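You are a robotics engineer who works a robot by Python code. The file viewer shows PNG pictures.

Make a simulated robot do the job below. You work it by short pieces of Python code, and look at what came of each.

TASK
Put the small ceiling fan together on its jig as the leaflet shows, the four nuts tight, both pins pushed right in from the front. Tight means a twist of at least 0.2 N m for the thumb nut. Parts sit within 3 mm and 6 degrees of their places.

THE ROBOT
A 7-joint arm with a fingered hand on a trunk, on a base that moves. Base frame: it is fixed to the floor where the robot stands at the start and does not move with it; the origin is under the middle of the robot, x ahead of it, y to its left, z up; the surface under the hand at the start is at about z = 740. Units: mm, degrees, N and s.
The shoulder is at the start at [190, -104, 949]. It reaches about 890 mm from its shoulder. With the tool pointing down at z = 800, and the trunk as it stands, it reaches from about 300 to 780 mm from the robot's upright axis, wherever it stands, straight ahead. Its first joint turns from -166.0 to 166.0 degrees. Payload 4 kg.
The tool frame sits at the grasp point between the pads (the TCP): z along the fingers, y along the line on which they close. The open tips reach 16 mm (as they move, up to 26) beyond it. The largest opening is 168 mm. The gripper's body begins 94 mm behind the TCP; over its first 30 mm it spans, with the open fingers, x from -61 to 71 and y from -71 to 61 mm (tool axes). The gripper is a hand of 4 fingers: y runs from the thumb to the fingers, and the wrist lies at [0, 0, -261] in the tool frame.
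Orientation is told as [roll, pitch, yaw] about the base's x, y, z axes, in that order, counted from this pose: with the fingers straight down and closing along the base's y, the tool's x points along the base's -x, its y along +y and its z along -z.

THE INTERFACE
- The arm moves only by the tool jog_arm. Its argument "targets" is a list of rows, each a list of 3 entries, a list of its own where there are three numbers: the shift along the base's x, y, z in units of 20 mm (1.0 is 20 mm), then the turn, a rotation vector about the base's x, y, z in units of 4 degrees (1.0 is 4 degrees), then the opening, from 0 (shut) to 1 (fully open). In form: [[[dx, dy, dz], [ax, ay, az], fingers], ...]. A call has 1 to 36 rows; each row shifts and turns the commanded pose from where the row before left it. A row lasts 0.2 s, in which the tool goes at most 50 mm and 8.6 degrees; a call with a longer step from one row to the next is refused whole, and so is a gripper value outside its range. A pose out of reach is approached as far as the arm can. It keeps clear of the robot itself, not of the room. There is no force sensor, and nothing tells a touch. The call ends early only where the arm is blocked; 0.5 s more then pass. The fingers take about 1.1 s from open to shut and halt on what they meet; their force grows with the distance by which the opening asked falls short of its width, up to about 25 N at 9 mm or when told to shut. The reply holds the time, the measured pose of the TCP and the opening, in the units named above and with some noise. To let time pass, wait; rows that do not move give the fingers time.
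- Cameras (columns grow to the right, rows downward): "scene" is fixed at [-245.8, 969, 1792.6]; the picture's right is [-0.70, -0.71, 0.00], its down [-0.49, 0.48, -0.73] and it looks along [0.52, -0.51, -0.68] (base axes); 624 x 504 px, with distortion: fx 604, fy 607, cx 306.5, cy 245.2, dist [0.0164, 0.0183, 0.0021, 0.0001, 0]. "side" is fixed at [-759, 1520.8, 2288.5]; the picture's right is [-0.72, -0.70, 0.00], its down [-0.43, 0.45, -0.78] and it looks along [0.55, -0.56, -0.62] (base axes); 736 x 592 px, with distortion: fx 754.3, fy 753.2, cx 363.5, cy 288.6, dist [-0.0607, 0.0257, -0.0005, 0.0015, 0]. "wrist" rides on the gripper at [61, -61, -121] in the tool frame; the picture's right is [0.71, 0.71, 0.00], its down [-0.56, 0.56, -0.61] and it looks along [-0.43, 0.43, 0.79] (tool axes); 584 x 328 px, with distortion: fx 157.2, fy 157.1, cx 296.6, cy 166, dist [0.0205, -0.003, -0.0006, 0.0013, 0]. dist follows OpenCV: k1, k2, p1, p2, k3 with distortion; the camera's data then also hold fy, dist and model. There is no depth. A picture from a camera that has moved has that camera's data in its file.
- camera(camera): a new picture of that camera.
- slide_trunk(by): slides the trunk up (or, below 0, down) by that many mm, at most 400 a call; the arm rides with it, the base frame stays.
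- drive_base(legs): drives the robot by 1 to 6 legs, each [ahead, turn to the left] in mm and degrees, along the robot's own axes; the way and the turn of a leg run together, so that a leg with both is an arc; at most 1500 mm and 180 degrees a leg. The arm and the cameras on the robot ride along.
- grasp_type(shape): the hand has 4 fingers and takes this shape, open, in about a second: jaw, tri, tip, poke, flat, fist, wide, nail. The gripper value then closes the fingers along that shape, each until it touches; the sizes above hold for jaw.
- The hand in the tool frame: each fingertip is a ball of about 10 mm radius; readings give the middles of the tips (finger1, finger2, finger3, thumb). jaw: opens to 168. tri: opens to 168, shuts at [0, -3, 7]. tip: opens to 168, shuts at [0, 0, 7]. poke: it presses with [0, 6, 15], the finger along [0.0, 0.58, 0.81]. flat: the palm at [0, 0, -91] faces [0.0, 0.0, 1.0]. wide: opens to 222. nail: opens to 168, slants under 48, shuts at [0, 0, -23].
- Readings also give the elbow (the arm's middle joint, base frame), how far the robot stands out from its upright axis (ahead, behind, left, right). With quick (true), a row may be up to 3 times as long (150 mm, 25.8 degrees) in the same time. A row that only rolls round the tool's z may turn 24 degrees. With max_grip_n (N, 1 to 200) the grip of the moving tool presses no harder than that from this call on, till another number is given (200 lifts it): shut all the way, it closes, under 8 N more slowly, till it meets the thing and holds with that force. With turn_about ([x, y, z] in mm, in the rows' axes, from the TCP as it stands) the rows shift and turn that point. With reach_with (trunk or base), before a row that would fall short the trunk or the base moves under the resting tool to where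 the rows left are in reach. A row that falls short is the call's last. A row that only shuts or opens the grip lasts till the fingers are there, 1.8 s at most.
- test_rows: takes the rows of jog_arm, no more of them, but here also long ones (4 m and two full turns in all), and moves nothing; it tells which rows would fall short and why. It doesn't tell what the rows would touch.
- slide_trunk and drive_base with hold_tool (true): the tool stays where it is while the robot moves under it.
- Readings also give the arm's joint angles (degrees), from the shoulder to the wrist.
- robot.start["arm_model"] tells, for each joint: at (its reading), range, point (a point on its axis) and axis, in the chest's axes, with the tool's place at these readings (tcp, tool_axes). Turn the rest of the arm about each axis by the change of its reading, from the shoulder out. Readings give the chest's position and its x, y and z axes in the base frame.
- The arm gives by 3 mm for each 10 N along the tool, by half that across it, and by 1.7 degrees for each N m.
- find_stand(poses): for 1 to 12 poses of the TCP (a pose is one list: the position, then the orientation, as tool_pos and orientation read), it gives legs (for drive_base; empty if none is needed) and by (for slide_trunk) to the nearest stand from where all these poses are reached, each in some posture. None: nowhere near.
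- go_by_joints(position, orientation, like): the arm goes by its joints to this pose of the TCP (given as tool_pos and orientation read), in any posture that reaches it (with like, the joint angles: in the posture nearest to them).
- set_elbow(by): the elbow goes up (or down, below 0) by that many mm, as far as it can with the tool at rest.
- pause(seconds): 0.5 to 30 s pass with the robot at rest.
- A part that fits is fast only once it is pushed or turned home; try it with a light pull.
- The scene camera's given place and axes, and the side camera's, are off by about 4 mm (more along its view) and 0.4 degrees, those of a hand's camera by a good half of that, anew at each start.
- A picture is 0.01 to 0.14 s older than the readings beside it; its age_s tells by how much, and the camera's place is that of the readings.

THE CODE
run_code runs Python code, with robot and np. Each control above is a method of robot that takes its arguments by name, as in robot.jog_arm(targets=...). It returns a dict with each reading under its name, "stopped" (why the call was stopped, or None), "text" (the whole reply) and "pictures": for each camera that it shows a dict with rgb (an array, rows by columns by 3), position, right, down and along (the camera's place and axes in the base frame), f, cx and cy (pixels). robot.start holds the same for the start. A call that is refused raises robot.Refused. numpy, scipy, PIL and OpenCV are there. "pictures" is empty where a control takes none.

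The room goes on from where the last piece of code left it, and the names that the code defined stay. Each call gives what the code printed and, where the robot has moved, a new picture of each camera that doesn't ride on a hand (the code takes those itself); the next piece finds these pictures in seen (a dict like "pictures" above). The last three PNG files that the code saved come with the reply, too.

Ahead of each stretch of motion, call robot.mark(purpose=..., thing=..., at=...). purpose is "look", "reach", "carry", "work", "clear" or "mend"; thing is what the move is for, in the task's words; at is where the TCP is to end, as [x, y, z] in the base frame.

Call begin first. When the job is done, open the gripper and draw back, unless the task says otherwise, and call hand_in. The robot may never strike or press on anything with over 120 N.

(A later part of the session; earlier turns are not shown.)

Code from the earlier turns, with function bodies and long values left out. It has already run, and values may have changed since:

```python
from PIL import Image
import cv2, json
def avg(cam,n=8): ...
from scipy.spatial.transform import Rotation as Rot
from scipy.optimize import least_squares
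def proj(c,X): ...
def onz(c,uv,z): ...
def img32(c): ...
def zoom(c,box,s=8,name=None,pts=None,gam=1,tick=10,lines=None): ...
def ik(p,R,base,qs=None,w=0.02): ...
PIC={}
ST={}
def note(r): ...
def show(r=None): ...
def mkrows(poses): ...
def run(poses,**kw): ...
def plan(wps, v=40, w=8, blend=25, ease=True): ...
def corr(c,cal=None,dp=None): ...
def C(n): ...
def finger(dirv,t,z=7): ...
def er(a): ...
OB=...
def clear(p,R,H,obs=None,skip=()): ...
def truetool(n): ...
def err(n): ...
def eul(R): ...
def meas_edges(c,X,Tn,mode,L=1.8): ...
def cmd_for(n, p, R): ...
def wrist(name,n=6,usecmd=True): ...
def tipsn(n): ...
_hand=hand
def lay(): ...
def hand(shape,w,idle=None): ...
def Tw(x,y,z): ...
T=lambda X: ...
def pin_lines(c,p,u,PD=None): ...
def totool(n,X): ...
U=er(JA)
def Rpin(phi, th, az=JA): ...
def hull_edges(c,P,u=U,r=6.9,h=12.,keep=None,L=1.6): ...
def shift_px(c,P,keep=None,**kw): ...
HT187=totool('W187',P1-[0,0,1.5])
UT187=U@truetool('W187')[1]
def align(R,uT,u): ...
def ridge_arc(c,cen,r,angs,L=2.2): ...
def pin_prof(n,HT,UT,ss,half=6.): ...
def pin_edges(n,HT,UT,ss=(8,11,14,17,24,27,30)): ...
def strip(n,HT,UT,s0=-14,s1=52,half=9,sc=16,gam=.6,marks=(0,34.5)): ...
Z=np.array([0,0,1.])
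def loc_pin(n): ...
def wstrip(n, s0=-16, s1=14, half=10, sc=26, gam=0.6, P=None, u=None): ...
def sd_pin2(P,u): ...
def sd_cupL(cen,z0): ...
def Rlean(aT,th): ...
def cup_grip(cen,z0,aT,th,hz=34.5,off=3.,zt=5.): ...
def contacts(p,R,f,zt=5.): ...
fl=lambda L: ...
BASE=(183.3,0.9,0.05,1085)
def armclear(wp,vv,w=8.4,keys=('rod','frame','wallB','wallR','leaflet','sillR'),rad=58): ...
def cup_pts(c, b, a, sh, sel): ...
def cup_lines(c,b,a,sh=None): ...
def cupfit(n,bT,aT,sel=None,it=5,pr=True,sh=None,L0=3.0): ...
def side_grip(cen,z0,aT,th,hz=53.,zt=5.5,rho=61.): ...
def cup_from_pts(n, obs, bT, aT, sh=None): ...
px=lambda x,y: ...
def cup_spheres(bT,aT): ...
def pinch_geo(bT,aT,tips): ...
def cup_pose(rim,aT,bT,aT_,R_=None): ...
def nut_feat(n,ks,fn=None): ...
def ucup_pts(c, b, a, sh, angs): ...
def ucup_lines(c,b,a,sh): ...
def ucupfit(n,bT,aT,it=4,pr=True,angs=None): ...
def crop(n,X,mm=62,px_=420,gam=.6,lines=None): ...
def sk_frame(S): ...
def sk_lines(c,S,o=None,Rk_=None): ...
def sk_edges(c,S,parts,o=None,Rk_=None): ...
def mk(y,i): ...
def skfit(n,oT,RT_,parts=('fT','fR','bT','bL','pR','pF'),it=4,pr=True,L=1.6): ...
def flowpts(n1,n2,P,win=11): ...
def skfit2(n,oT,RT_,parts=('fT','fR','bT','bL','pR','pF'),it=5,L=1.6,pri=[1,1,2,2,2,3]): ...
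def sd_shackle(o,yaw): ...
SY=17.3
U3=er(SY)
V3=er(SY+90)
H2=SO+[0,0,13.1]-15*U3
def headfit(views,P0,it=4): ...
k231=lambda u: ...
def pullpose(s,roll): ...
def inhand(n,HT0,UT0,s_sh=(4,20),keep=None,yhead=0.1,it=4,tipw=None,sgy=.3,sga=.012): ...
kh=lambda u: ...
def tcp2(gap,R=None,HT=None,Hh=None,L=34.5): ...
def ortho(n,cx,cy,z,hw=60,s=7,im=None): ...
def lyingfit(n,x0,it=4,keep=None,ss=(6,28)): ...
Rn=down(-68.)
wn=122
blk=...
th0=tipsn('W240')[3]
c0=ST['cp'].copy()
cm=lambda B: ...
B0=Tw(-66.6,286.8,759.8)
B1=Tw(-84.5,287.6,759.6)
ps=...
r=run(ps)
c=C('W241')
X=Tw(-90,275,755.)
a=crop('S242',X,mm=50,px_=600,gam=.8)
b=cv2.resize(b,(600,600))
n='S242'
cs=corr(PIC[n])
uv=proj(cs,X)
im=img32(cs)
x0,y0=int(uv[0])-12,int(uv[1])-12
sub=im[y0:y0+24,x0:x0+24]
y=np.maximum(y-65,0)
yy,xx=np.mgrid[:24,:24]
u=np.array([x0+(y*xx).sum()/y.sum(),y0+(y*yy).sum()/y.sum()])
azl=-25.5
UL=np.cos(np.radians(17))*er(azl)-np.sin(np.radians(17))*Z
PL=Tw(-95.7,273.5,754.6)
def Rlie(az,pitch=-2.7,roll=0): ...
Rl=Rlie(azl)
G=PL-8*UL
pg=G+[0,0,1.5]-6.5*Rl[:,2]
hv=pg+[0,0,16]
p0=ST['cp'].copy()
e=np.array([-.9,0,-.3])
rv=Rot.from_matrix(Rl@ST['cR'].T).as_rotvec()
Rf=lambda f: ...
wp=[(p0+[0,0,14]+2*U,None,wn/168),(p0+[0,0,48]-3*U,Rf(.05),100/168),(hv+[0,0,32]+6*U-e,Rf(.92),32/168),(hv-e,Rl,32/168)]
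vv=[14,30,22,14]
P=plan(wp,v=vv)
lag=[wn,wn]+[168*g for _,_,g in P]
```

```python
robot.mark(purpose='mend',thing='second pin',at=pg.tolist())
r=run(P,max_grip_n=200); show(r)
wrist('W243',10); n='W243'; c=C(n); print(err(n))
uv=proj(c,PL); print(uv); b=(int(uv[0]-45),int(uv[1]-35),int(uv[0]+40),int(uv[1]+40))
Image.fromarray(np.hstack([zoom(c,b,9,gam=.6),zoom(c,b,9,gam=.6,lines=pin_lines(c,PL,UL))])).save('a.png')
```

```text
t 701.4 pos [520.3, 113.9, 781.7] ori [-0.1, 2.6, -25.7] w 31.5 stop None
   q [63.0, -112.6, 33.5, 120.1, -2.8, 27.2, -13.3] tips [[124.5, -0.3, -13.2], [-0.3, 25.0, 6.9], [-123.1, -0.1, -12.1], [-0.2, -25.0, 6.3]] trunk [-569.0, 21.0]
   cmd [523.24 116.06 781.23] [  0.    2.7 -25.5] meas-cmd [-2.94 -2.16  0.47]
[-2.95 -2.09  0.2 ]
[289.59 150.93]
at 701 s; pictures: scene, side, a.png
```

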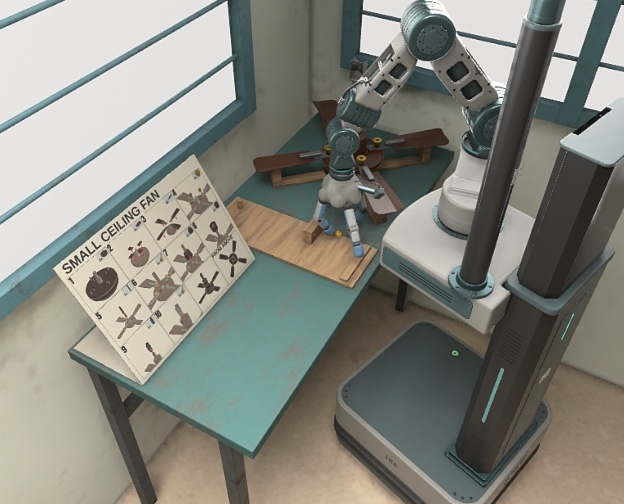

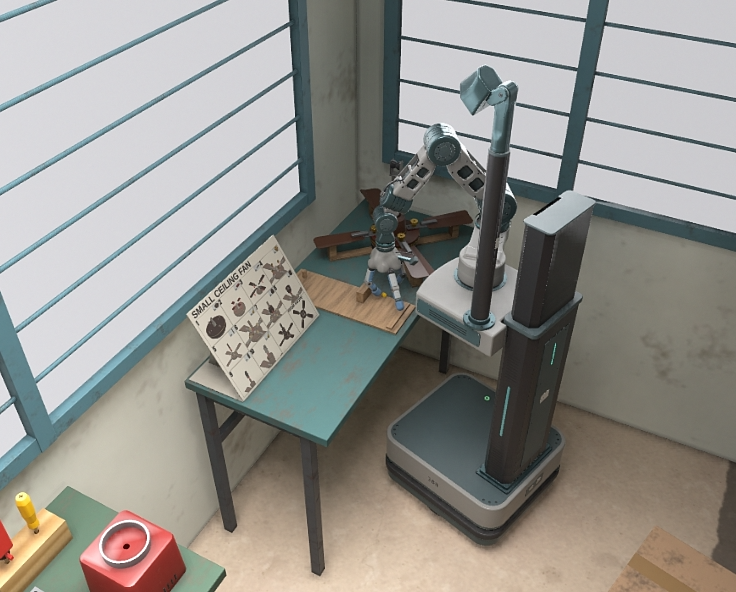

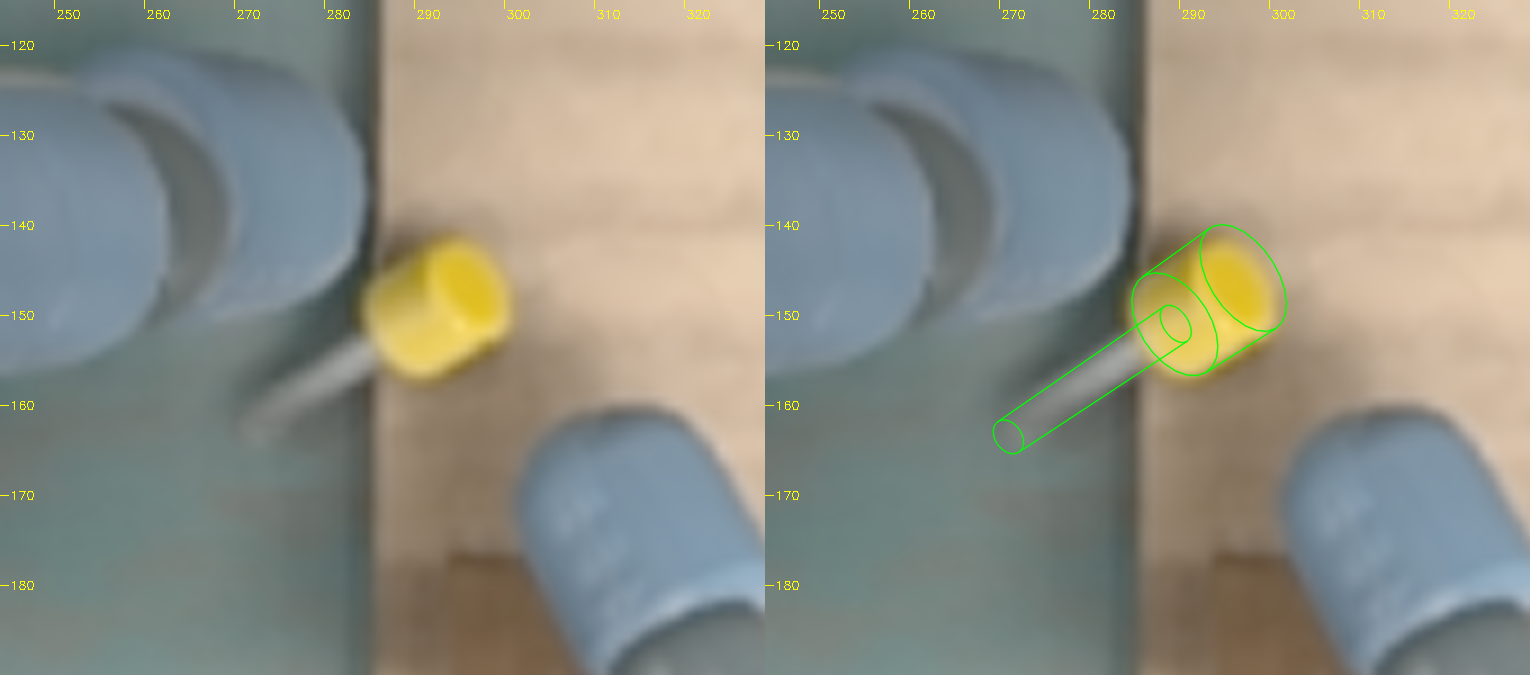

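```python
def lyingfit2(n,x0,tippx,it=5,keep=None):
    c=C(n); x=np.array(list(x0)+[6.6,11.3],float)
    def pose(x):
        u=np.cos(np.radians(x[4]))*er(x[3])-np.sin(np.radians(x[4]))*Z; return Tw(x[0],x[1],x[2]),u
    for i in range(it):
        P,u=pose(x); X,q,nn=hull_edges(c,P,u=u,r=x[6],h=x[7],keep=keep,L=1.8 if i<2 else 1.2)
        e1=np.cross(u,Z); e1/=np.linalg.norm(e1); e2=np.cross(u,e1); Xl=np.c_[(X-P)@u/x[7],(X-P)@e1/x[6],(X-P)@e2/x[6]]
        def f(y):
            P_,u_=pose(y); a=np.cross(u_,Z); a/=np.linalg.norm(a); b=np.cross(u_,a); W=P_+y[7]*Xl[:,:1]*u_+y[6]*(Xl[:,1:2]*a+Xl[:,2:]*b)
            tip=P_+y[5]*u_
            return np.r_[(((proj(c,W)-q)*nn).sum(1))/.2,(y[2]-748.3-6.5*np.cos(np.radians(y[4])))/.3,(tip[2]-744.7)/.3,(proj(c,tip)-tippx)/.4]
        s=least_squares(f,x,loss='soft_l1'); x=s.x
    print(n,x.round(2),'res',round(np.median(np.abs(s.fun))*.2,2)); return pose(x)+(x,)
lyingfit2('W239',[-83,278,754.6,-64,17,34],np.array([282.5,149.3]),keep=lambda u:~((u[:,0]<297)&(u[:,1]>138.5)&(u[:,1]<141.8)))
wrist('W244',10); print(flowpts('W243','W244',[[295,147],[294,177],[310,161]]))
n='W244'; c=C(n)
PL,UL,xl=lyingfit2(n,[-95.7,273.5,754.6,-25.5,17,34],np.array([272.,162.3]),keep=lambda u:~((u[:,0]<287)&(u[:,1]>151.5)&(u[:,1]<155.5)))
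print('edge',[T(onz(c,np.array(u),748.3)).round(1) for u in ([286.3,120.],[285.8,165.],[285.6,185])],'block',T(onz(c,np.array([293.5,176.7]),748.3)).round(1))
zoom(c,(262,130,312,172),20,'a.png',gam=.6,lines=pin_lines(c,PL,UL,dict(r=xl[6],h=xl[7],rs=2.5,L=xl[5])));
p,R=truetool(n); print(totool(n,PL),R.T@UL)
```

```text
W239 [-82.98 277.76 754.54 -64.04  17.3   33.23   5.89  12.3 ] res 0.12
[[-0.01  0.07]
 [-0.14 -0.03]
 [ 0.18 -0.03]]
W244 [-95.11 272.77 754.47 -28.47  18.88  30.26   6.44  11.18] res 0.15
edge [array([-127.6,  269.5,  748.3]), array([-72.1, 269.5, 748.3]), array([-39.2, 269.5, 748.3])] block [-53.9 279.5 748.3]
[-10.45   2.71  26.5 ] [-0.96 -0.04  0.28]
at 701 s; pictures: a.png
```

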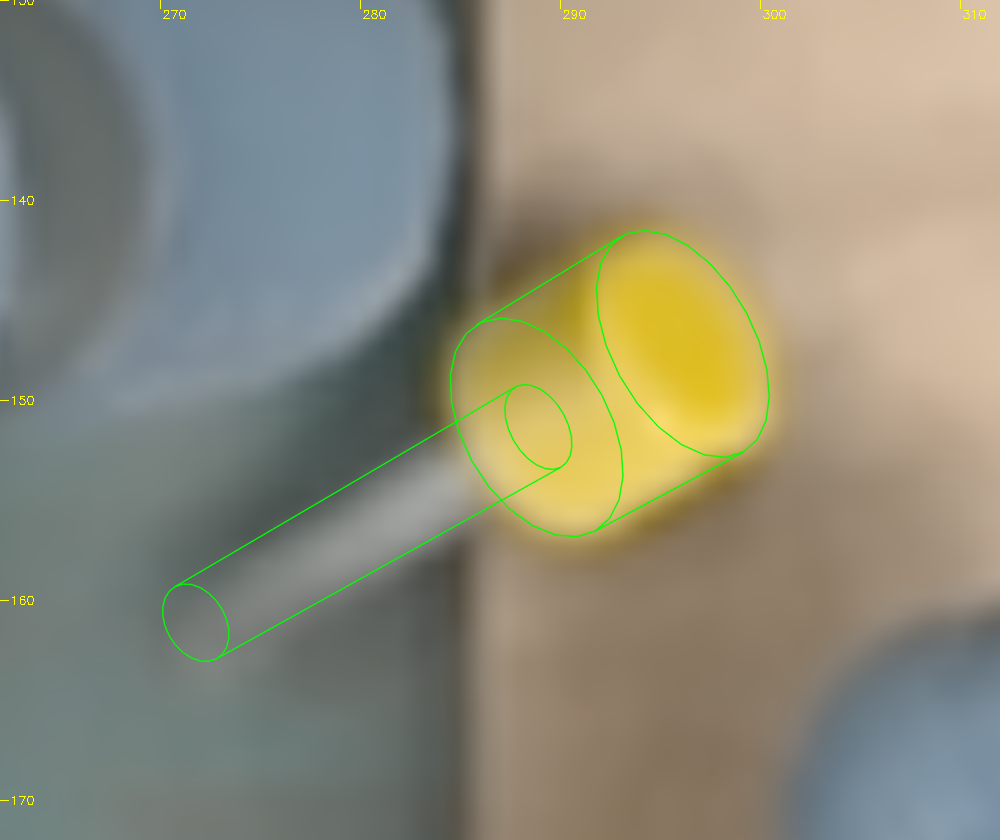

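```python
azl=-26.8; UL=np.cos(np.radians(18))*er(azl)-np.sin(np.radians(18))*Z; OB['pin2']=sd_pin2(PL,UL)
Rl=Rlie(azl,-3.0); G=PL-7.3*UL; Gb=G.copy(); Gb[2]=757.9; pg=Gb-6.6*Rl[:,2]
cp_,cR_=cmd_for('W244',pg,Rl); cp_=cp_+np.array([-.6,-.6,0]); print(T(G),cp_-ST['cp'],eul(cR_@Rl.T))
p0=ST['cp'].copy(); d=cp_-p0
ps=[(p0+np.r_[d[:2]*a,d[2]*b],cR_,g/168) for a,b,g in ((.5,.15,29),(.9,.45,26),(1,.75,23),(1,.93,23),(1,1,23))]
r=run(ps); show(r)
wrist('W245',10); n='W245'; c=C(n); print(err(n))
PDl=dict(r=6.5,h=11.5,rs=2.5,L=32.)
uv=proj(c,PL); print(uv,shift_px(c,PL,u=UL,r=6.5,h=11.3,keep=lambda u:(u[:,0]>289.5)|(u[:,1]>163))); b=(int(uv[0]-30),int(uv[1]-30),int(uv[0]+35),int(uv[1]+30))
Image.fromarray(np.hstack([zoom(c,b,11,gam=.6),zoom(c,b,11,gam=.6,lines=pin_lines(c,PL,UL,PDl))])).save('a.png'); print(totool(n,G),T(tipsn(n)[1]),T(tipsn(n)[3]))
```

```text
[-100.1  277.5  756.7] [  2.96   0.77 -16.94] [0.11 0.   0.24]
t 703.0 pos [525.0, 116.6, 765.2] ori [-0.1, 2.6, -26.8] w 24.6 stop None
   q [62.3, -111.8, 36.8, 119.2, -2.8, 24.7, -12.5] tips [[124.5, -0.3, -13.2], [0.6, 18.6, 5.4], [-123.3, 0.1, -13.3], [0.1, -21.5, 5.7]] trunk [-569.0, 21.0]
   cmd [526.21 116.84 764.29] [  0.09   3.05 -26.56] meas-cmd [-1.21 -0.24  0.91]
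[-0.52 -0.03  0.29]
[287.83 155.01] (array([-0.07,  1.46,  0.19]), 23, np.float64(0.21))
[ 0.96 -2.12  7.9 ] [-85.6 292.3 759.2] [-112.8  262.8  758.9]
at 703 s; pictures: scene, side, a.png
```

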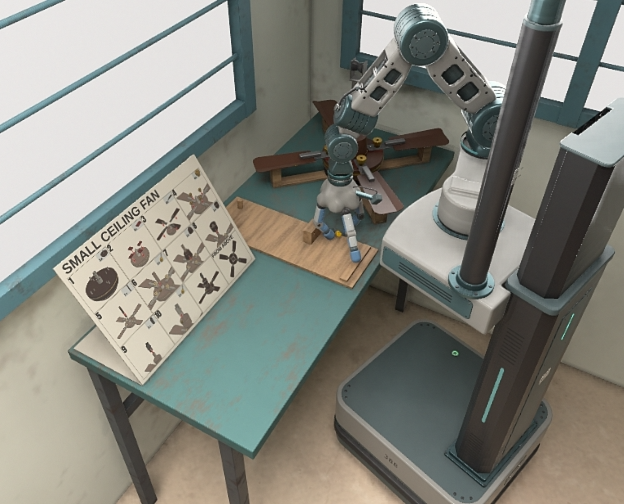

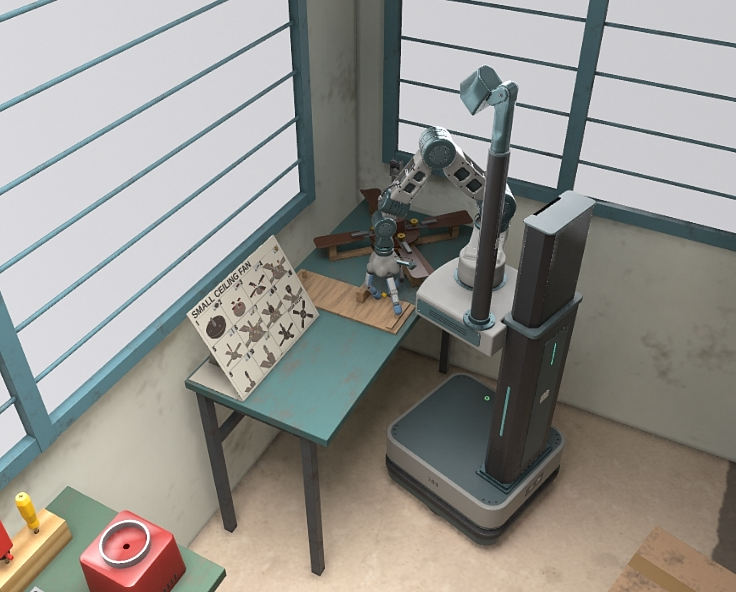

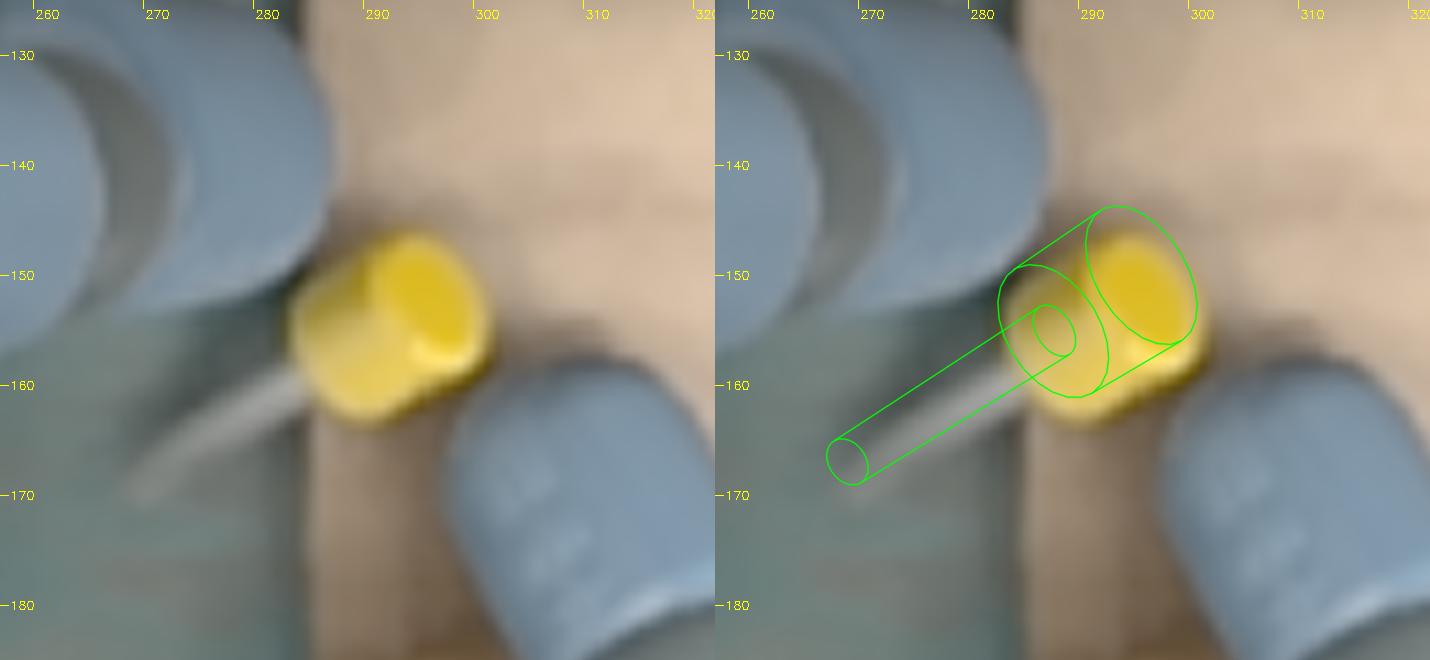

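```python
n='W245'; c=C(n)
PL5,UL5,x5=lyingfit2(n,[-93.5,274,754.6,-26.8,18,32],np.array([269.8,169.]),keep=lambda u:~((u[:,0]<286)&(u[:,1]>157.5)&(u[:,1]<162)))
p,R=truetool(n); print('underside',totool(n,PL5),'dir',R.T@UL5,'s=7.3',totool(n,PL5-7.3*UL5),'tips',PIC[n]['r']['fingertips'])
def plane_pts(n,pts,z): return np.array([T(onz(C(n),np.array(u,float),z)) for u in pts])
# same world points by optical flow from W244
P0=np.array([[293.5,176.7],[295,147],[330,60],[380,100],[250,50],[200,30],[330,130]]); 
a=zoom(C('W244'),(150,0,450,230),2,gam=.7,tick=50); b=zoom(c,(150,0,450,230),2,gam=.7,tick=50); d=zoom(c,(262,135,312,177),11,gam=.6,lines=pin_lines(c,PL5,UL5,dict(r=x5[6],h=x5[7],rs=2.5,L=x5[5])))[:460]
Image.fromarray(np.hstack([a,b,d])).save('a.png')
print(plane_pts(n,[[284.9,170.],[285.3,160],[287.3,100]],748.3).round(1))
```

```text
W245 [-92.91 273.24 754.48 -28.92  18.57  30.76   6.4   11.23] res 0.12
underside [-7.35 -0.27  9.78] dir [-0.96 -0.04  0.27] s=7.3 [-0.33 -0.    7.77] tips [[124.5, -0.3, -13.2], [0.6, 18.6, 5.4], [-123.3, 0.1, -13.3], [0.1, -21.5, 5.7]]
[[ -71.7  269.5  748.3]
 [ -85.   270.   748.3]
 [-144.6  272.3  748.3]]
at 703 s; pictures: a.png
```

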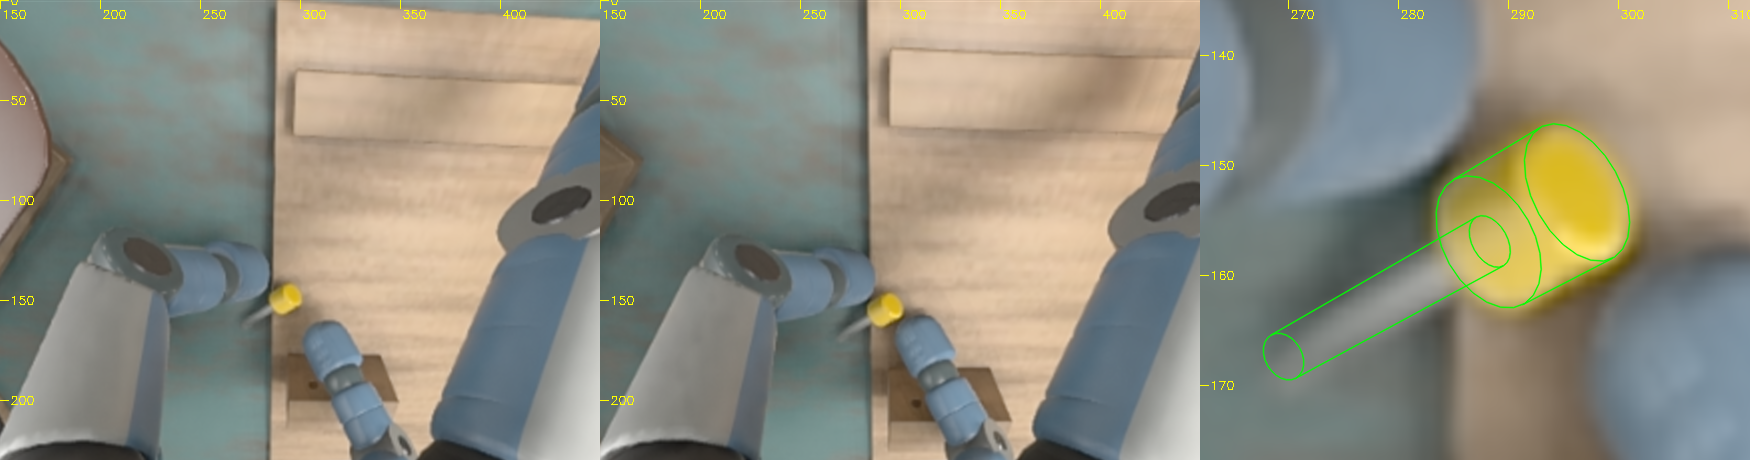

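```python
p1=ST['cp']+[0,0,-1.3]; Rc1=ST['cR']
r=run([(p1,Rc1,23/168),(p1,Rc1,0.0)],max_grip_n=6); show(r)
wrist('W246',10); n='W246'; c=C(n); print(err(n))
ims=[zoom(C(k),(258,128,322,186),11,gam=.6) for k in ('W245','W246')]
Image.fromarray(np.hstack(ims)).save('a.png')
print(flowpts('W245','W246',[[295,152],[295,63],[295,25],[294,185],[340,183]]))
```

```text
t 704.1 pos [525.7, 117.2, 766.4] ori [0.4, 2.5, -26.7] w 12.3 stop None
   q [62.3, -111.8, 36.7, 119.1, -2.8, 24.4, -12.6] tips [[124.5, -0.3, -13.2], [0.4, 11.6, 7.6], [-123.3, 0.1, -13.3], [0.3, -18.9, 6.3]] trunk [-569.0, 21.0]
   cmd [526.21 116.84 762.99] [  0.09   3.05 -26.56] meas-cmd [-0.51  0.36  3.41]
[-0.2   0.26  1.63]
[[ -1.88  -2.1 ]
 [ -2.04  -3.08]
 [ -1.98  -4.12]
 [265.71 -28.35]
 [ -1.57  -2.01]]
at 704 s; pictures: scene, side, a.png
```

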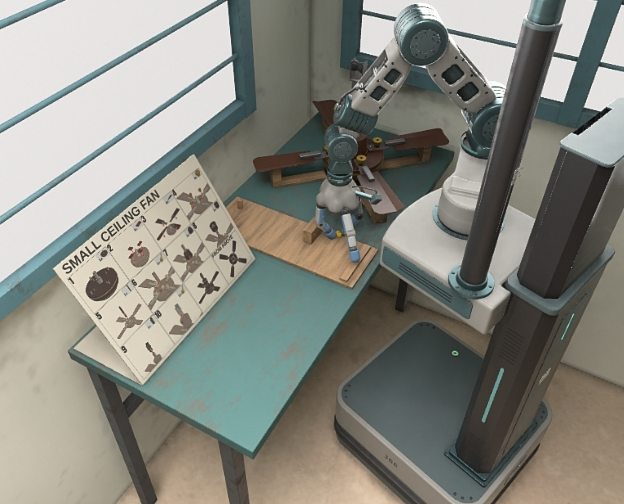

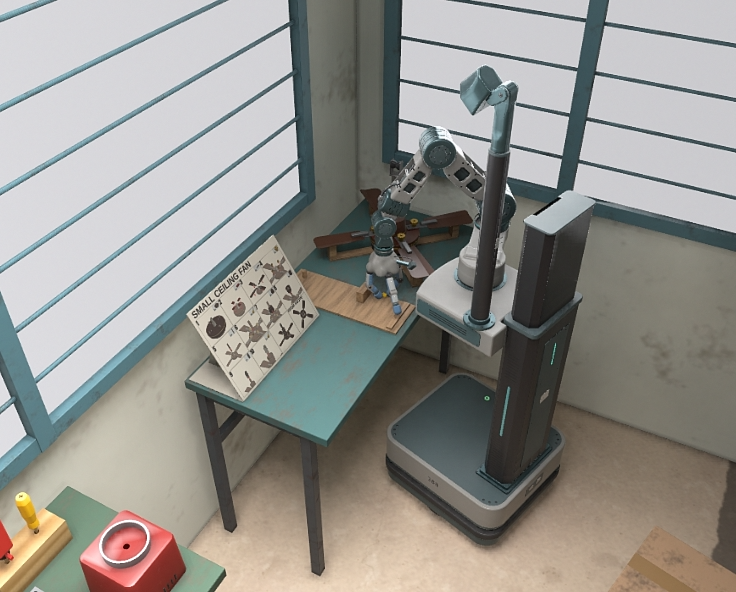

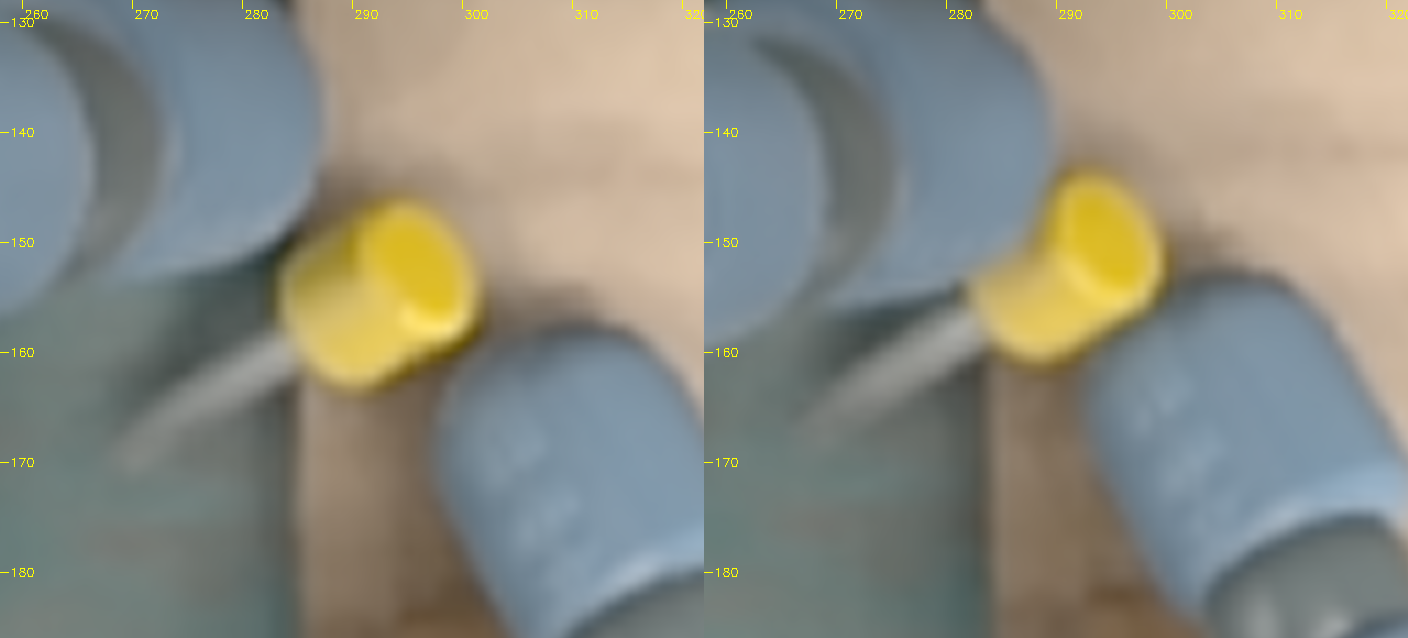

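```python
p1=ST['cp'].copy(); Rc1=ST['cR']
r=run([(p1+[0,0,h],Rc1,0.0) for h in (1.2,2.4,3.0,3.3,3.6,4.5,7,11)],max_grip_n=6); show(r)
wrist('W247',10); n='W247'; c=C(n); print(err(n))
ims=[zoom(C(k),(258,128,322,186),11,gam=.6) for k in ('W246','W247')]
Image.fromarray(np.hstack(ims)).save('a.png')
```

```text
t 706.1 pos [524.2, 116.3, 774.3] ori [-0.1, 2.5, -26.8] w 11.9 stop None
   q [62.1, -111.7, 35.0, 119.7, -2.8, 26.0, -12.4] tips [[98.4, 0.0, 4.8], [-0.4, 10.0, 6.0], [-97.8, -0.6, 4.7], [0.1, -17.8, 5.3]] trunk [-569.0, 21.0]
   cmd [526.21 116.84 773.99] [  0.09   3.05 -26.56] meas-cmd [-2.01 -0.54  0.31]
[-0.9  -0.09  0.19]
at 706 s; pictures: scene, side, a.png
```

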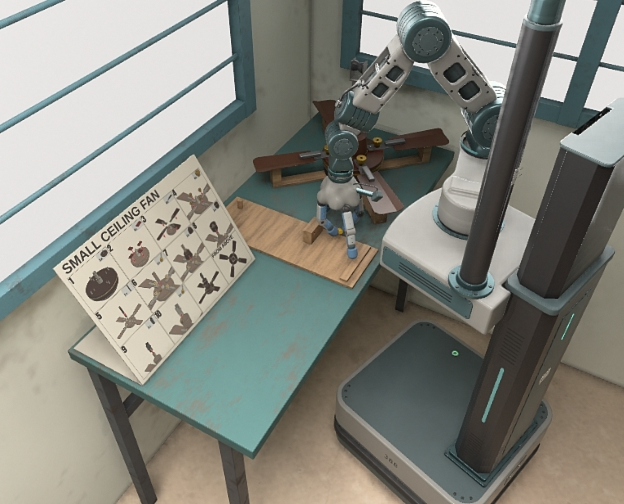

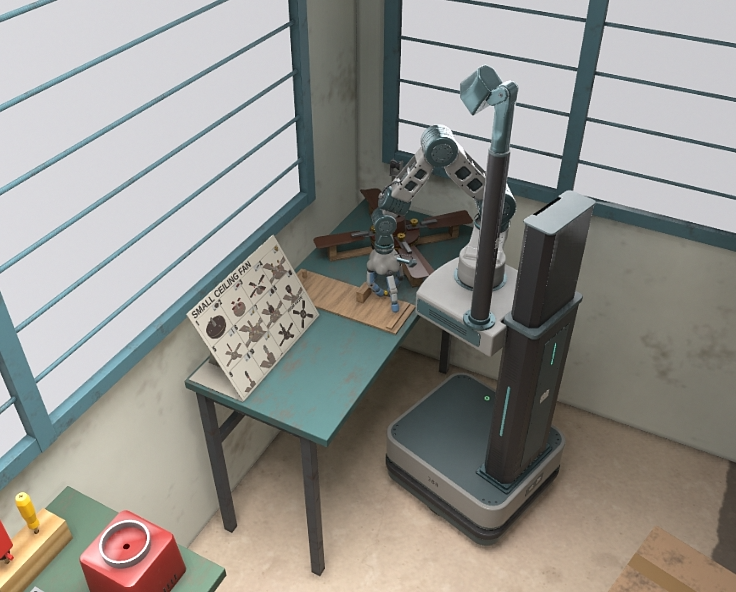

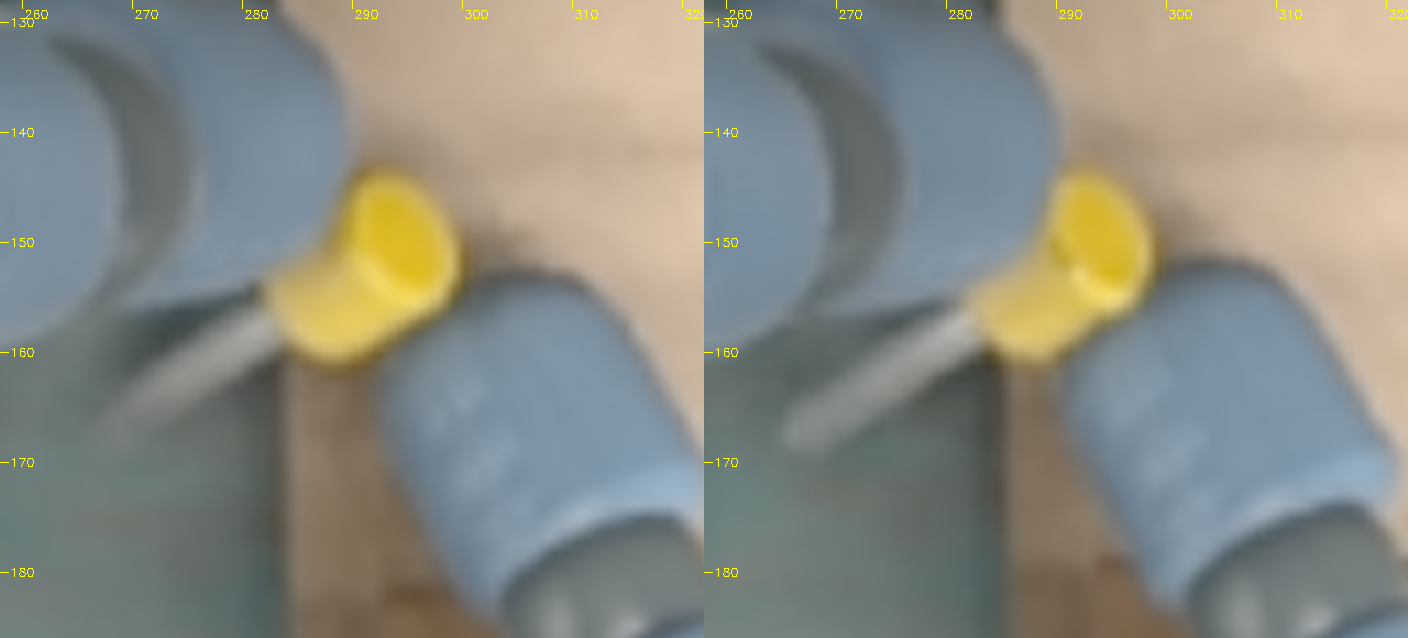

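```python
r=note(robot.pause(seconds=2.0)); show(r)
wrist('W248',12)
print(flowpts('W247','W248',[[294,150],[287,159],[267,167],[277,160],[304,153],[289,138]],win=9))
def inhand2(n,HT0,UT0,keep,yhead,uy,s_sh=(7,27),it=5,r=6.45,h=11.3,tippx=None,L0=32.):
    c=C(n); p,R=truetool(n); x=np.r_[np.zeros(5),L0]
    e1=np.array([0,1.,0]); e2=np.cross(UT0,e1); e2/=np.linalg.norm(e2)
    def pose(x):
        u=UT0+x[3]*e1+x[4]*e2; u/=np.linalg.norm(u); return HT0+x[:3],u
    for i in range(it):
        HT,UT=pose(x); P=p+R@HT; u=R@UT
        X,q,nn=hull_edges(c,P,u=u,r=r,h=h,keep=keep,L=1.6 if i<2 else 1.2)
        d=c['position']-P; d=d-(d@u)*u; d/=np.linalg.norm(d); e=np.cross(u,d)
        ss=np.arange(s_sh[0],s_sh[1],1.5); Xs=np.vstack([P+ss[:,None]*u+k*2.2*e for k in(1,-1)]); qs,ns=meas_edges(c,Xs,np.tile(u,(len(Xs),1)),['grad']*len(Xs),1.3)
        sgs=np.sign(((proj(c,Xs)-proj(c,np.vstack([P+ss[:,None]*u]*2)))*ns).sum(1))
        def f(y):
            H_,U_=pose(y); P_=p+R@H_; u_=R@U_
            mv=lambda X:X+(P_-P)+((X-P)@u)[:,None]*(u_-u)
            return np.r_[((proj(c,mv(X))-q)*nn).sum(1)/.2,(((proj(c,mv(Xs))-qs)*ns).sum(1)+sgs*y[6])/.3,((H_-7*U_)[1]-yhead)/.3,(U_[1]-uy)/.012,y[6]/.5,((proj(c,P_+y[5]*u_)-tippx)/.4 if tippx is not None else [(y[5]-L0)])]
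        s=least_squares(f,np.r_[x,0],loss='soft_l1'); x=s.x[:6]
    HT,UT=pose(x); print(n,'HT',HT.round(2),'UT',UT.round(3),'L',x[5].round(1),'grow',s.x[6].round(2),'tip',(HT+x[5]*UT).round(2),'s7',(HT-7*UT).round(2)); return HT,UT,x[5]
kh=lambda u:((u[:,0]>291.5)&(u[:,1]<155))|((u[:,1]>159.5)&(u[:,0]>285)&(u[:,0]<290))
for n in ('W247','W248'): HT3,UT3,L3=inhand2(n,np.array([-7.3,-4,9.5]),np.array([-.96,-.035,.27]),kh,-3.9,-.03,tippx=np.array([266.8,167.5]))
p,R=truetool(n); c=C(n)
Image.fromarray(np.hstack([zoom(c,(258,128,322,186),11,gam=.6),zoom(c,(258,128,322,186),11,gam=.6,lines=pin_lines(c,p+R@HT3,R@UT3,dict(r=6.45,h=11.3,rs=2.3,L=L3)))])).save('a.png')
Image.fromarray(np.vstack([strip(n,HT3,UT3,s1=42,sc=20),strip('W189',HT187,UT187,s1=42,sc=20)])).save('b.png')
```

```text
t 708.1 pos [524.4, 116.3, 774.1] ori [-0.1, 2.5, -26.8] w 11.9 stop None
   q [62.1, -111.7, 35.1, 119.6, -2.8, 26.0, -12.4] tips [[98.4, 0.0, 4.8], [-0.4, 10.0, 6.0], [-97.8, -0.6, 4.7], [0.1, -17.8, 5.3]] trunk [-569.0, 21.0]
   cmd [526.21 116.84 773.99] [  0.09   3.05 -26.56] meas-cmd [-1.81 -0.54  0.11]
[[ 0.02  0.04]
 [-0.   -0.04]
 [-0.08  0.03]
 [-0.11  0.13]
 [ 0.06 -0.08]
 [-0.01 -0.15]]
W247 HT [-6.99 -4.03  9.42] UT [-0.99 -0.03  0.15] L 29.4 grow 0.09 tip [-36.07  -5.01  13.84] s7 [-0.07 -3.8   8.37]
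W248 HT [-6.99 -4.09  9.3 ] UT [-0.99 -0.04  0.15] L 29.2 grow 0.06 tip [-35.86  -5.15  13.58] s7 [-0.08 -3.83  8.27]
at 708 s; pictures: scene, side, a.png, b.png
```

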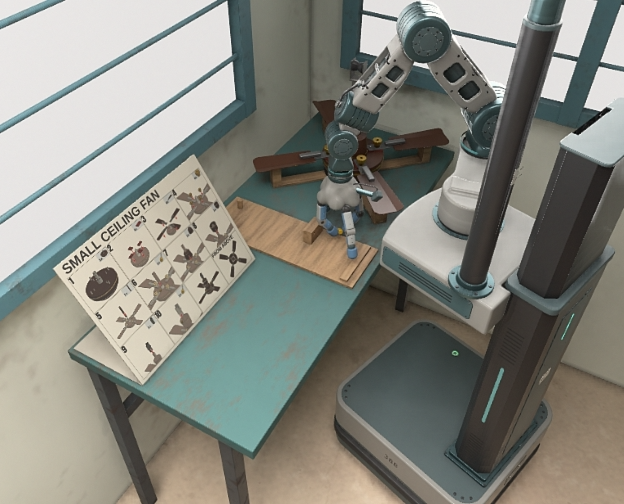

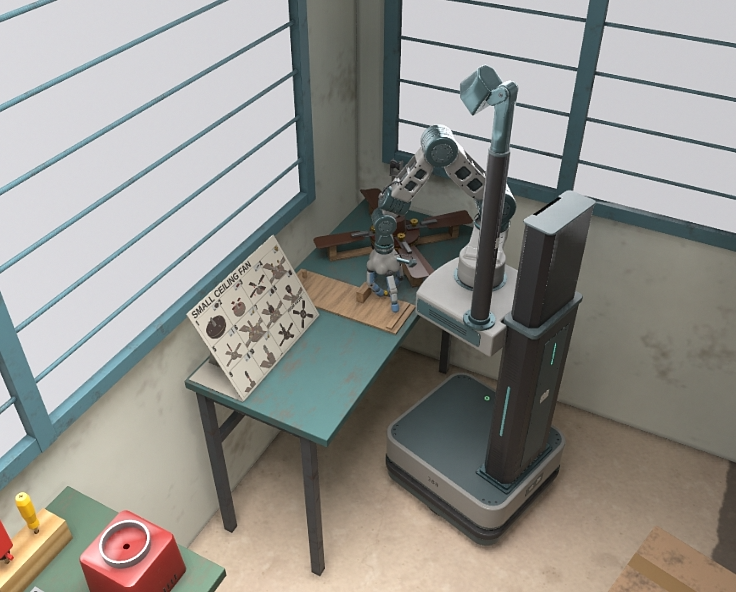

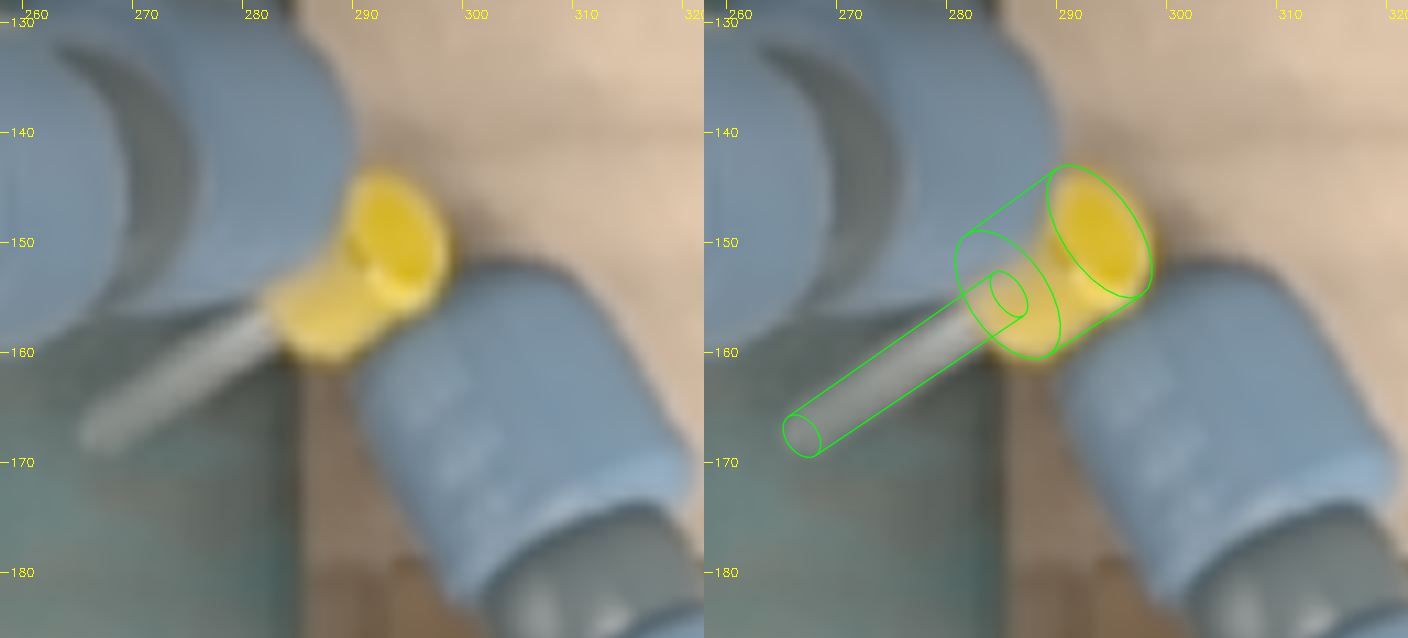

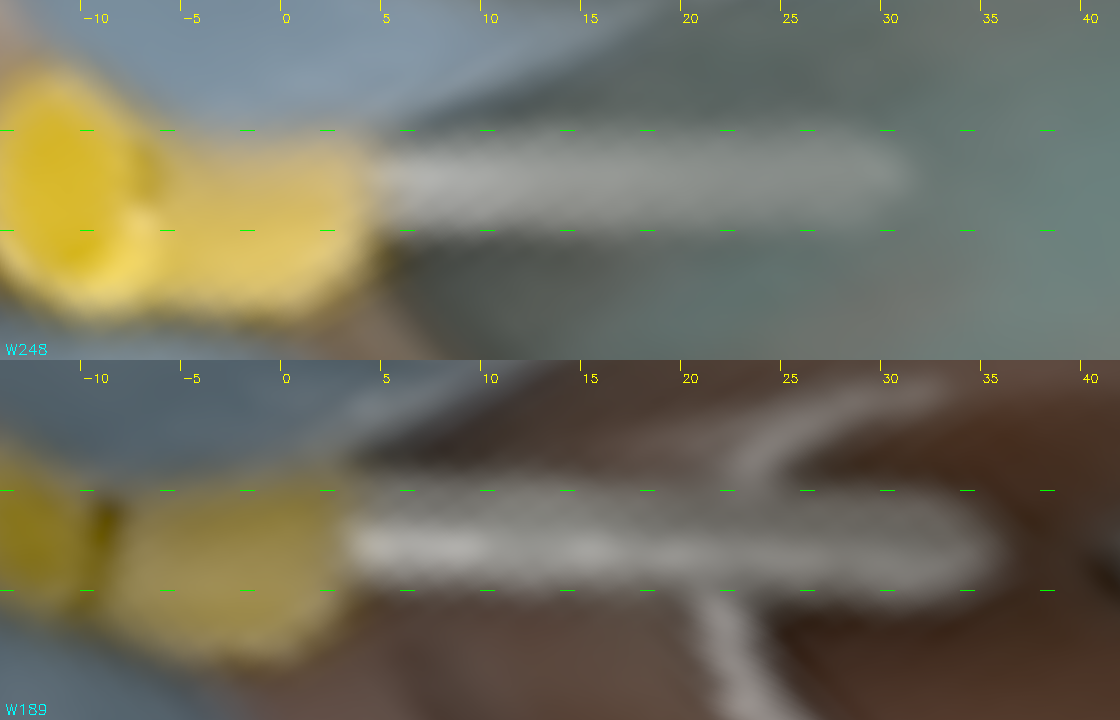

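```python
def inhand3(n,HT0,UT0,keep,yhead,endpx,Lv=35.1,sL=.5,s_sh=(7,29),it=5,r=6.45,h=11.3):
    c=C(n); p,R=truetool(n); x=np.r_[np.zeros(5),Lv]
    e1=np.array([0,1.,0]); e2=np.cross(UT0,e1); e2/=np.linalg.norm(e2)
    def pose(x):
        u=UT0+x[3]*e1+x[4]*e2; u/=np.linalg.norm(u); return HT0+x[:3],u
    for i in range(it):
        HT,UT=pose(x); P=p+R@HT; u=R@UT
        X,q,nn=hull_edges(c,P,u=u,r=r,h=h,keep=keep,L=1.6 if i<2 else 1.2)
        d=c['position']-P; d=d-(d@u)*u; d/=np.linalg.norm(d); e=np.cross(u,d)
        ss=np.arange(s_sh[0],s_sh[1],1.5); Xs=np.vstack([P+ss[:,None]*u+k*2.4*e for k in(1,-1)]); qs,ns=meas_edges(c,Xs,np.tile(u,(len(Xs),1)),['grad']*len(Xs),1.3)
        sgs=np.sign(((proj(c,Xs)-proj(c,np.vstack([P+ss[:,None]*u]*2)))*ns).sum(1))
        def f(y):
            H_,U_=pose(y); P_=p+R@H_; u_=R@U_
            mv=lambda X:X+(P_-P)+((X-P)@u)[:,None]*(u_-u)
            return np.r_[((proj(c,mv(X))-q)*nn).sum(1)/.2,(((proj(c,mv(Xs))-qs)*ns).sum(1)+sgs*y[6])/.3,((H_-7*U_)[1]-yhead)/.3,U_[1]/.04,(U_[2]-.255)/.025,y[6]/.5,(proj(c,P_+y[5]*u_)-endpx)/.3,(y[5]-Lv)/sL]
        s=least_squares(f,np.r_[x,0],loss='soft_l1'); x=s.x[:6]
    HT,UT=pose(x); print(n,'HT',HT.round(2),'UT',UT.round(3),'Lv',x[5].round(1),'grow',s.x[6].round(2),'tip',(HT+(x[5]-.8)*UT).round(2),'s7',(HT-7*UT).round(2)); return HT,UT,x[5]-.8
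HT3,UT3,L3=inhand3('W248',np.array([-7.,-3.8,9.6]),np.array([-.967,.02,.255]),kh,-3.9,np.array([265.2,168.4]))
ST['tobj']=np.array([np.r_[HT3+s*UT3,2.5] for s in np.arange(0,L3-1,3.2)]+[np.r_[HT3-6*UT3,7]]); OB.pop('pin2',None)
th3=np.degrees(np.arcsin(UT3[2]))
def Rins(phi): return align(Rpin(phi,th3,SY),UT3,U3)
def tcp3(gap,R,Hh=None): return (H2 if Hh is None else Hh)-(L3+gap)*U3-R@HT3
def handy(w=9,sh=-3.9):
    t=w/2+9.2; o=finger((0,1),t+sh,5.7)+finger((0,-1),t-sh,5.7)+finger((1,0),97,5)+finger((-1,0),97,5)
    return np.vstack([np.array(o),_hand('tipc',w)[76:]])
Hy=handy()
phis=(-75,-68,-60,-55,-50,-45,-34,-20)
print(phis)
for gap in (9,7,5,0,-10,-20,-26,-29,-31,-33,-L3):
    print(round(gap,1),[ (lambda c_:(float(c_[0]),c_[1][:4]))(clear(tcp3(gap,Rins(ph)),Rins(ph),Hy)[0]) for ph in phis])
for ph in phis:
    q,e=ik(tcp3(7,Rins(ph)),Rins(ph),BASE,np.array([37,-114,21,143,76,50,-85.])); print(ph,q.round(0),round(e,1))
```

```text
W248 HT [-7.08 -3.74  9.89] UT [-0.97  0.    0.23] Lv 35.2 grow -0.1 tip [-40.57  -3.65  17.84] s7 [-0.27 -3.76  8.27]
(-75, -68, -60, -55, -50, -45, -34, -20)
9 [(13.6, 'shac'), (10.5, 'shac'), (6.9, 'shac'), (4.7, 'shac'), (2.6, 'shac'), (0.7, 'shac'), (-2.5, 'shac'), (-6.1, 'shac')]
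7 [(14.3, 'shac'), (11.2, 'shac'), (7.8, 'shac'), (5.7, 'shac'), (3.8, 'shac'), (2.0, 'shac'), (-1.1, 'shac'), (-5.3, 'shac')]
5 [(15.0, 'shac'), (12.1, 'shac'), (8.8, 'shac'), (6.9, 'shac'), (5.1, 'shac'), (3.5, 'shac'), (0.1, 'shac'), (-4.5, 'shac')]
0 [(17.5, 'shac'), (14.9, 'shac'), (11.8, 'shac'), (9.9, 'shac'), (8.2, 'shac'), (6.7, 'shac'), (3.9, 'shac'), (-2.2, 'shac')]
-10 [(20.0, 'cupU'), (20.7, 'shac'), (18.5, 'shac'), (17.0, 'shac'), (15.5, 'shac'), (14.1, 'shac'), (11.8, 'shac'), (2.4, 'shac')]
-20 [(10.9, 'shac'), (10.8, 'shac'), (10.8, 'shac'), (10.9, 'shac'), (10.9, 'shac'), (11.1, 'shac'), (11.5, 'shac'), (5.8, 'shac')]
-26 [(5.0, 'shac'), (4.9, 'shac'), (4.9, 'shac'), (5.0, 'shac'), (5.1, 'shac'), (5.2, 'shac'), (5.8, 'shac'), (6.1, 'shac')]
-29 [(2.1, 'shac'), (2.0, 'shac'), (2.0, 'shac'), (2.1, 'shac'), (2.2, 'shac'), (2.4, 'shac'), (2.8, 'shac'), (3.2, 'shac')]
-31 [(0.1, 'shac'), (0.1, 'shac'), (0.1, 'shac'), (0.2, 'shac'), (0.3, 'shac'), (0.5, 'shac'), (0.8, 'shac'), (1.2, 'shac')]
-33 [(-1.7, 'shac'), (-1.8, 'shac'), (-1.8, 'shac'), (-1.7, 'shac'), (-1.5, 'shac'), (-1.2, 'shac'), (-1.2, 'shac'), (-0.7, 'shac')]
-34.4 [(-3.0, 'shac'), (-3.1, 'shac'), (-3.1, 'shac'), (-2.9, 'shac'), (-2.7, 'shac'), (-2.6, 'shac'), (-2.6, 'shac'), (-2.1, 'shac')]
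-75 [  41. -114.   29.  145.   76.   42.  -82.] 0.0
-68 [  42. -113.   20.  145.   75.   42.  -86.] 0.0
-60 [  44. -111.   10.  145.   72.   41.  -91.] 0.0
-55 [  45. -110.    5.  144.   70.   41.  -94.] 0.0
-50 [  48. -109.    1.  142.   67.   41.  -97.] 0.0
-45 [  50. -107.   -3.  140.   64.   41. -101.] 0.0
-34 [  56. -102.   -9.  135.   54.   43. -107.] 0.0
-20 [  66.  -93.  -10.  128.   33.   47. -109.] 0.0
at 708 s; pictures: none, as the robot has not moved
```

```python
Ri3=Rins(-58); so=tcp3(7.5,Ri3); e=np.array([-1.2,-.3,-.5])
p0=ST['cp'].copy(); rv=Rot.from_matrix(Ri3@ST['cR'].T).as_rotvec(); Rf=lambda f:Rot.from_rotvec(rv*f).as_matrix()@ST['cR']; print(np.degrees(np.linalg.norm(rv)))
wp=[(p0+[0,0,60],Rf(.1),0.0),(so+85*V3+[0,0,-12]-2*U3-e,Rf(.97),0.0),(so+25*V3-e,Ri3,0.0),(so-e,Ri3,0.0)]
vv=[20,30,22,9]
HH=np.vstack([Hy,ST['tobj']])
P=plan(wp,v=np.array(vv)/4,w=1.6); o={}
for p_,R_,g_ in P[3:]:
    for v_,k in clear(p_+e,R_,HH,skip=('table',))[:3]: o[k]=min(o.get(k,999),float(v_))
print(o)
print(armclear(wp,vv,keys=('shackle','rod','frame','wallB','leaflet','bladeFL','bladeFR')))
ps=plan(wp,v=vv,w=6.5); print(len(ps)); print(robot.test_rows(targets=mkrows(ps+[(tcp3(-L3,Ri3),Ri3,0.)]))['text'][:300])
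```

```text
77.98900437814771
{'block': 22.7, 'rail': 26.0, 'tray': 26.9, 'bladeFL': 36.3, 'post1': 75.2, 'bladeBL': 111.9, 'cupU': 34.0, 'shackle': 6.7, 'rod': 11.4}
({'shackle': 122.3, 'rod': 143.8, 'frame': 281.0, 'wallB': 306.0, 'leaflet': 228.4, 'bladeFL': 124.0, 'bladeFR': 265.5}, array([  43., -110.,    8.,  145.,   71.,   41.,  -92.]))
20
every row is in reach
fingertips at the last pose, as now bent (base frame): [[588.0, -174.0, 996.0], [672.0, -122.0, 999.0], [758.0, -80.0, 1021.0], [676.0, -137.0, 1023.0]]
at 708 s; pictures: scene, side
```

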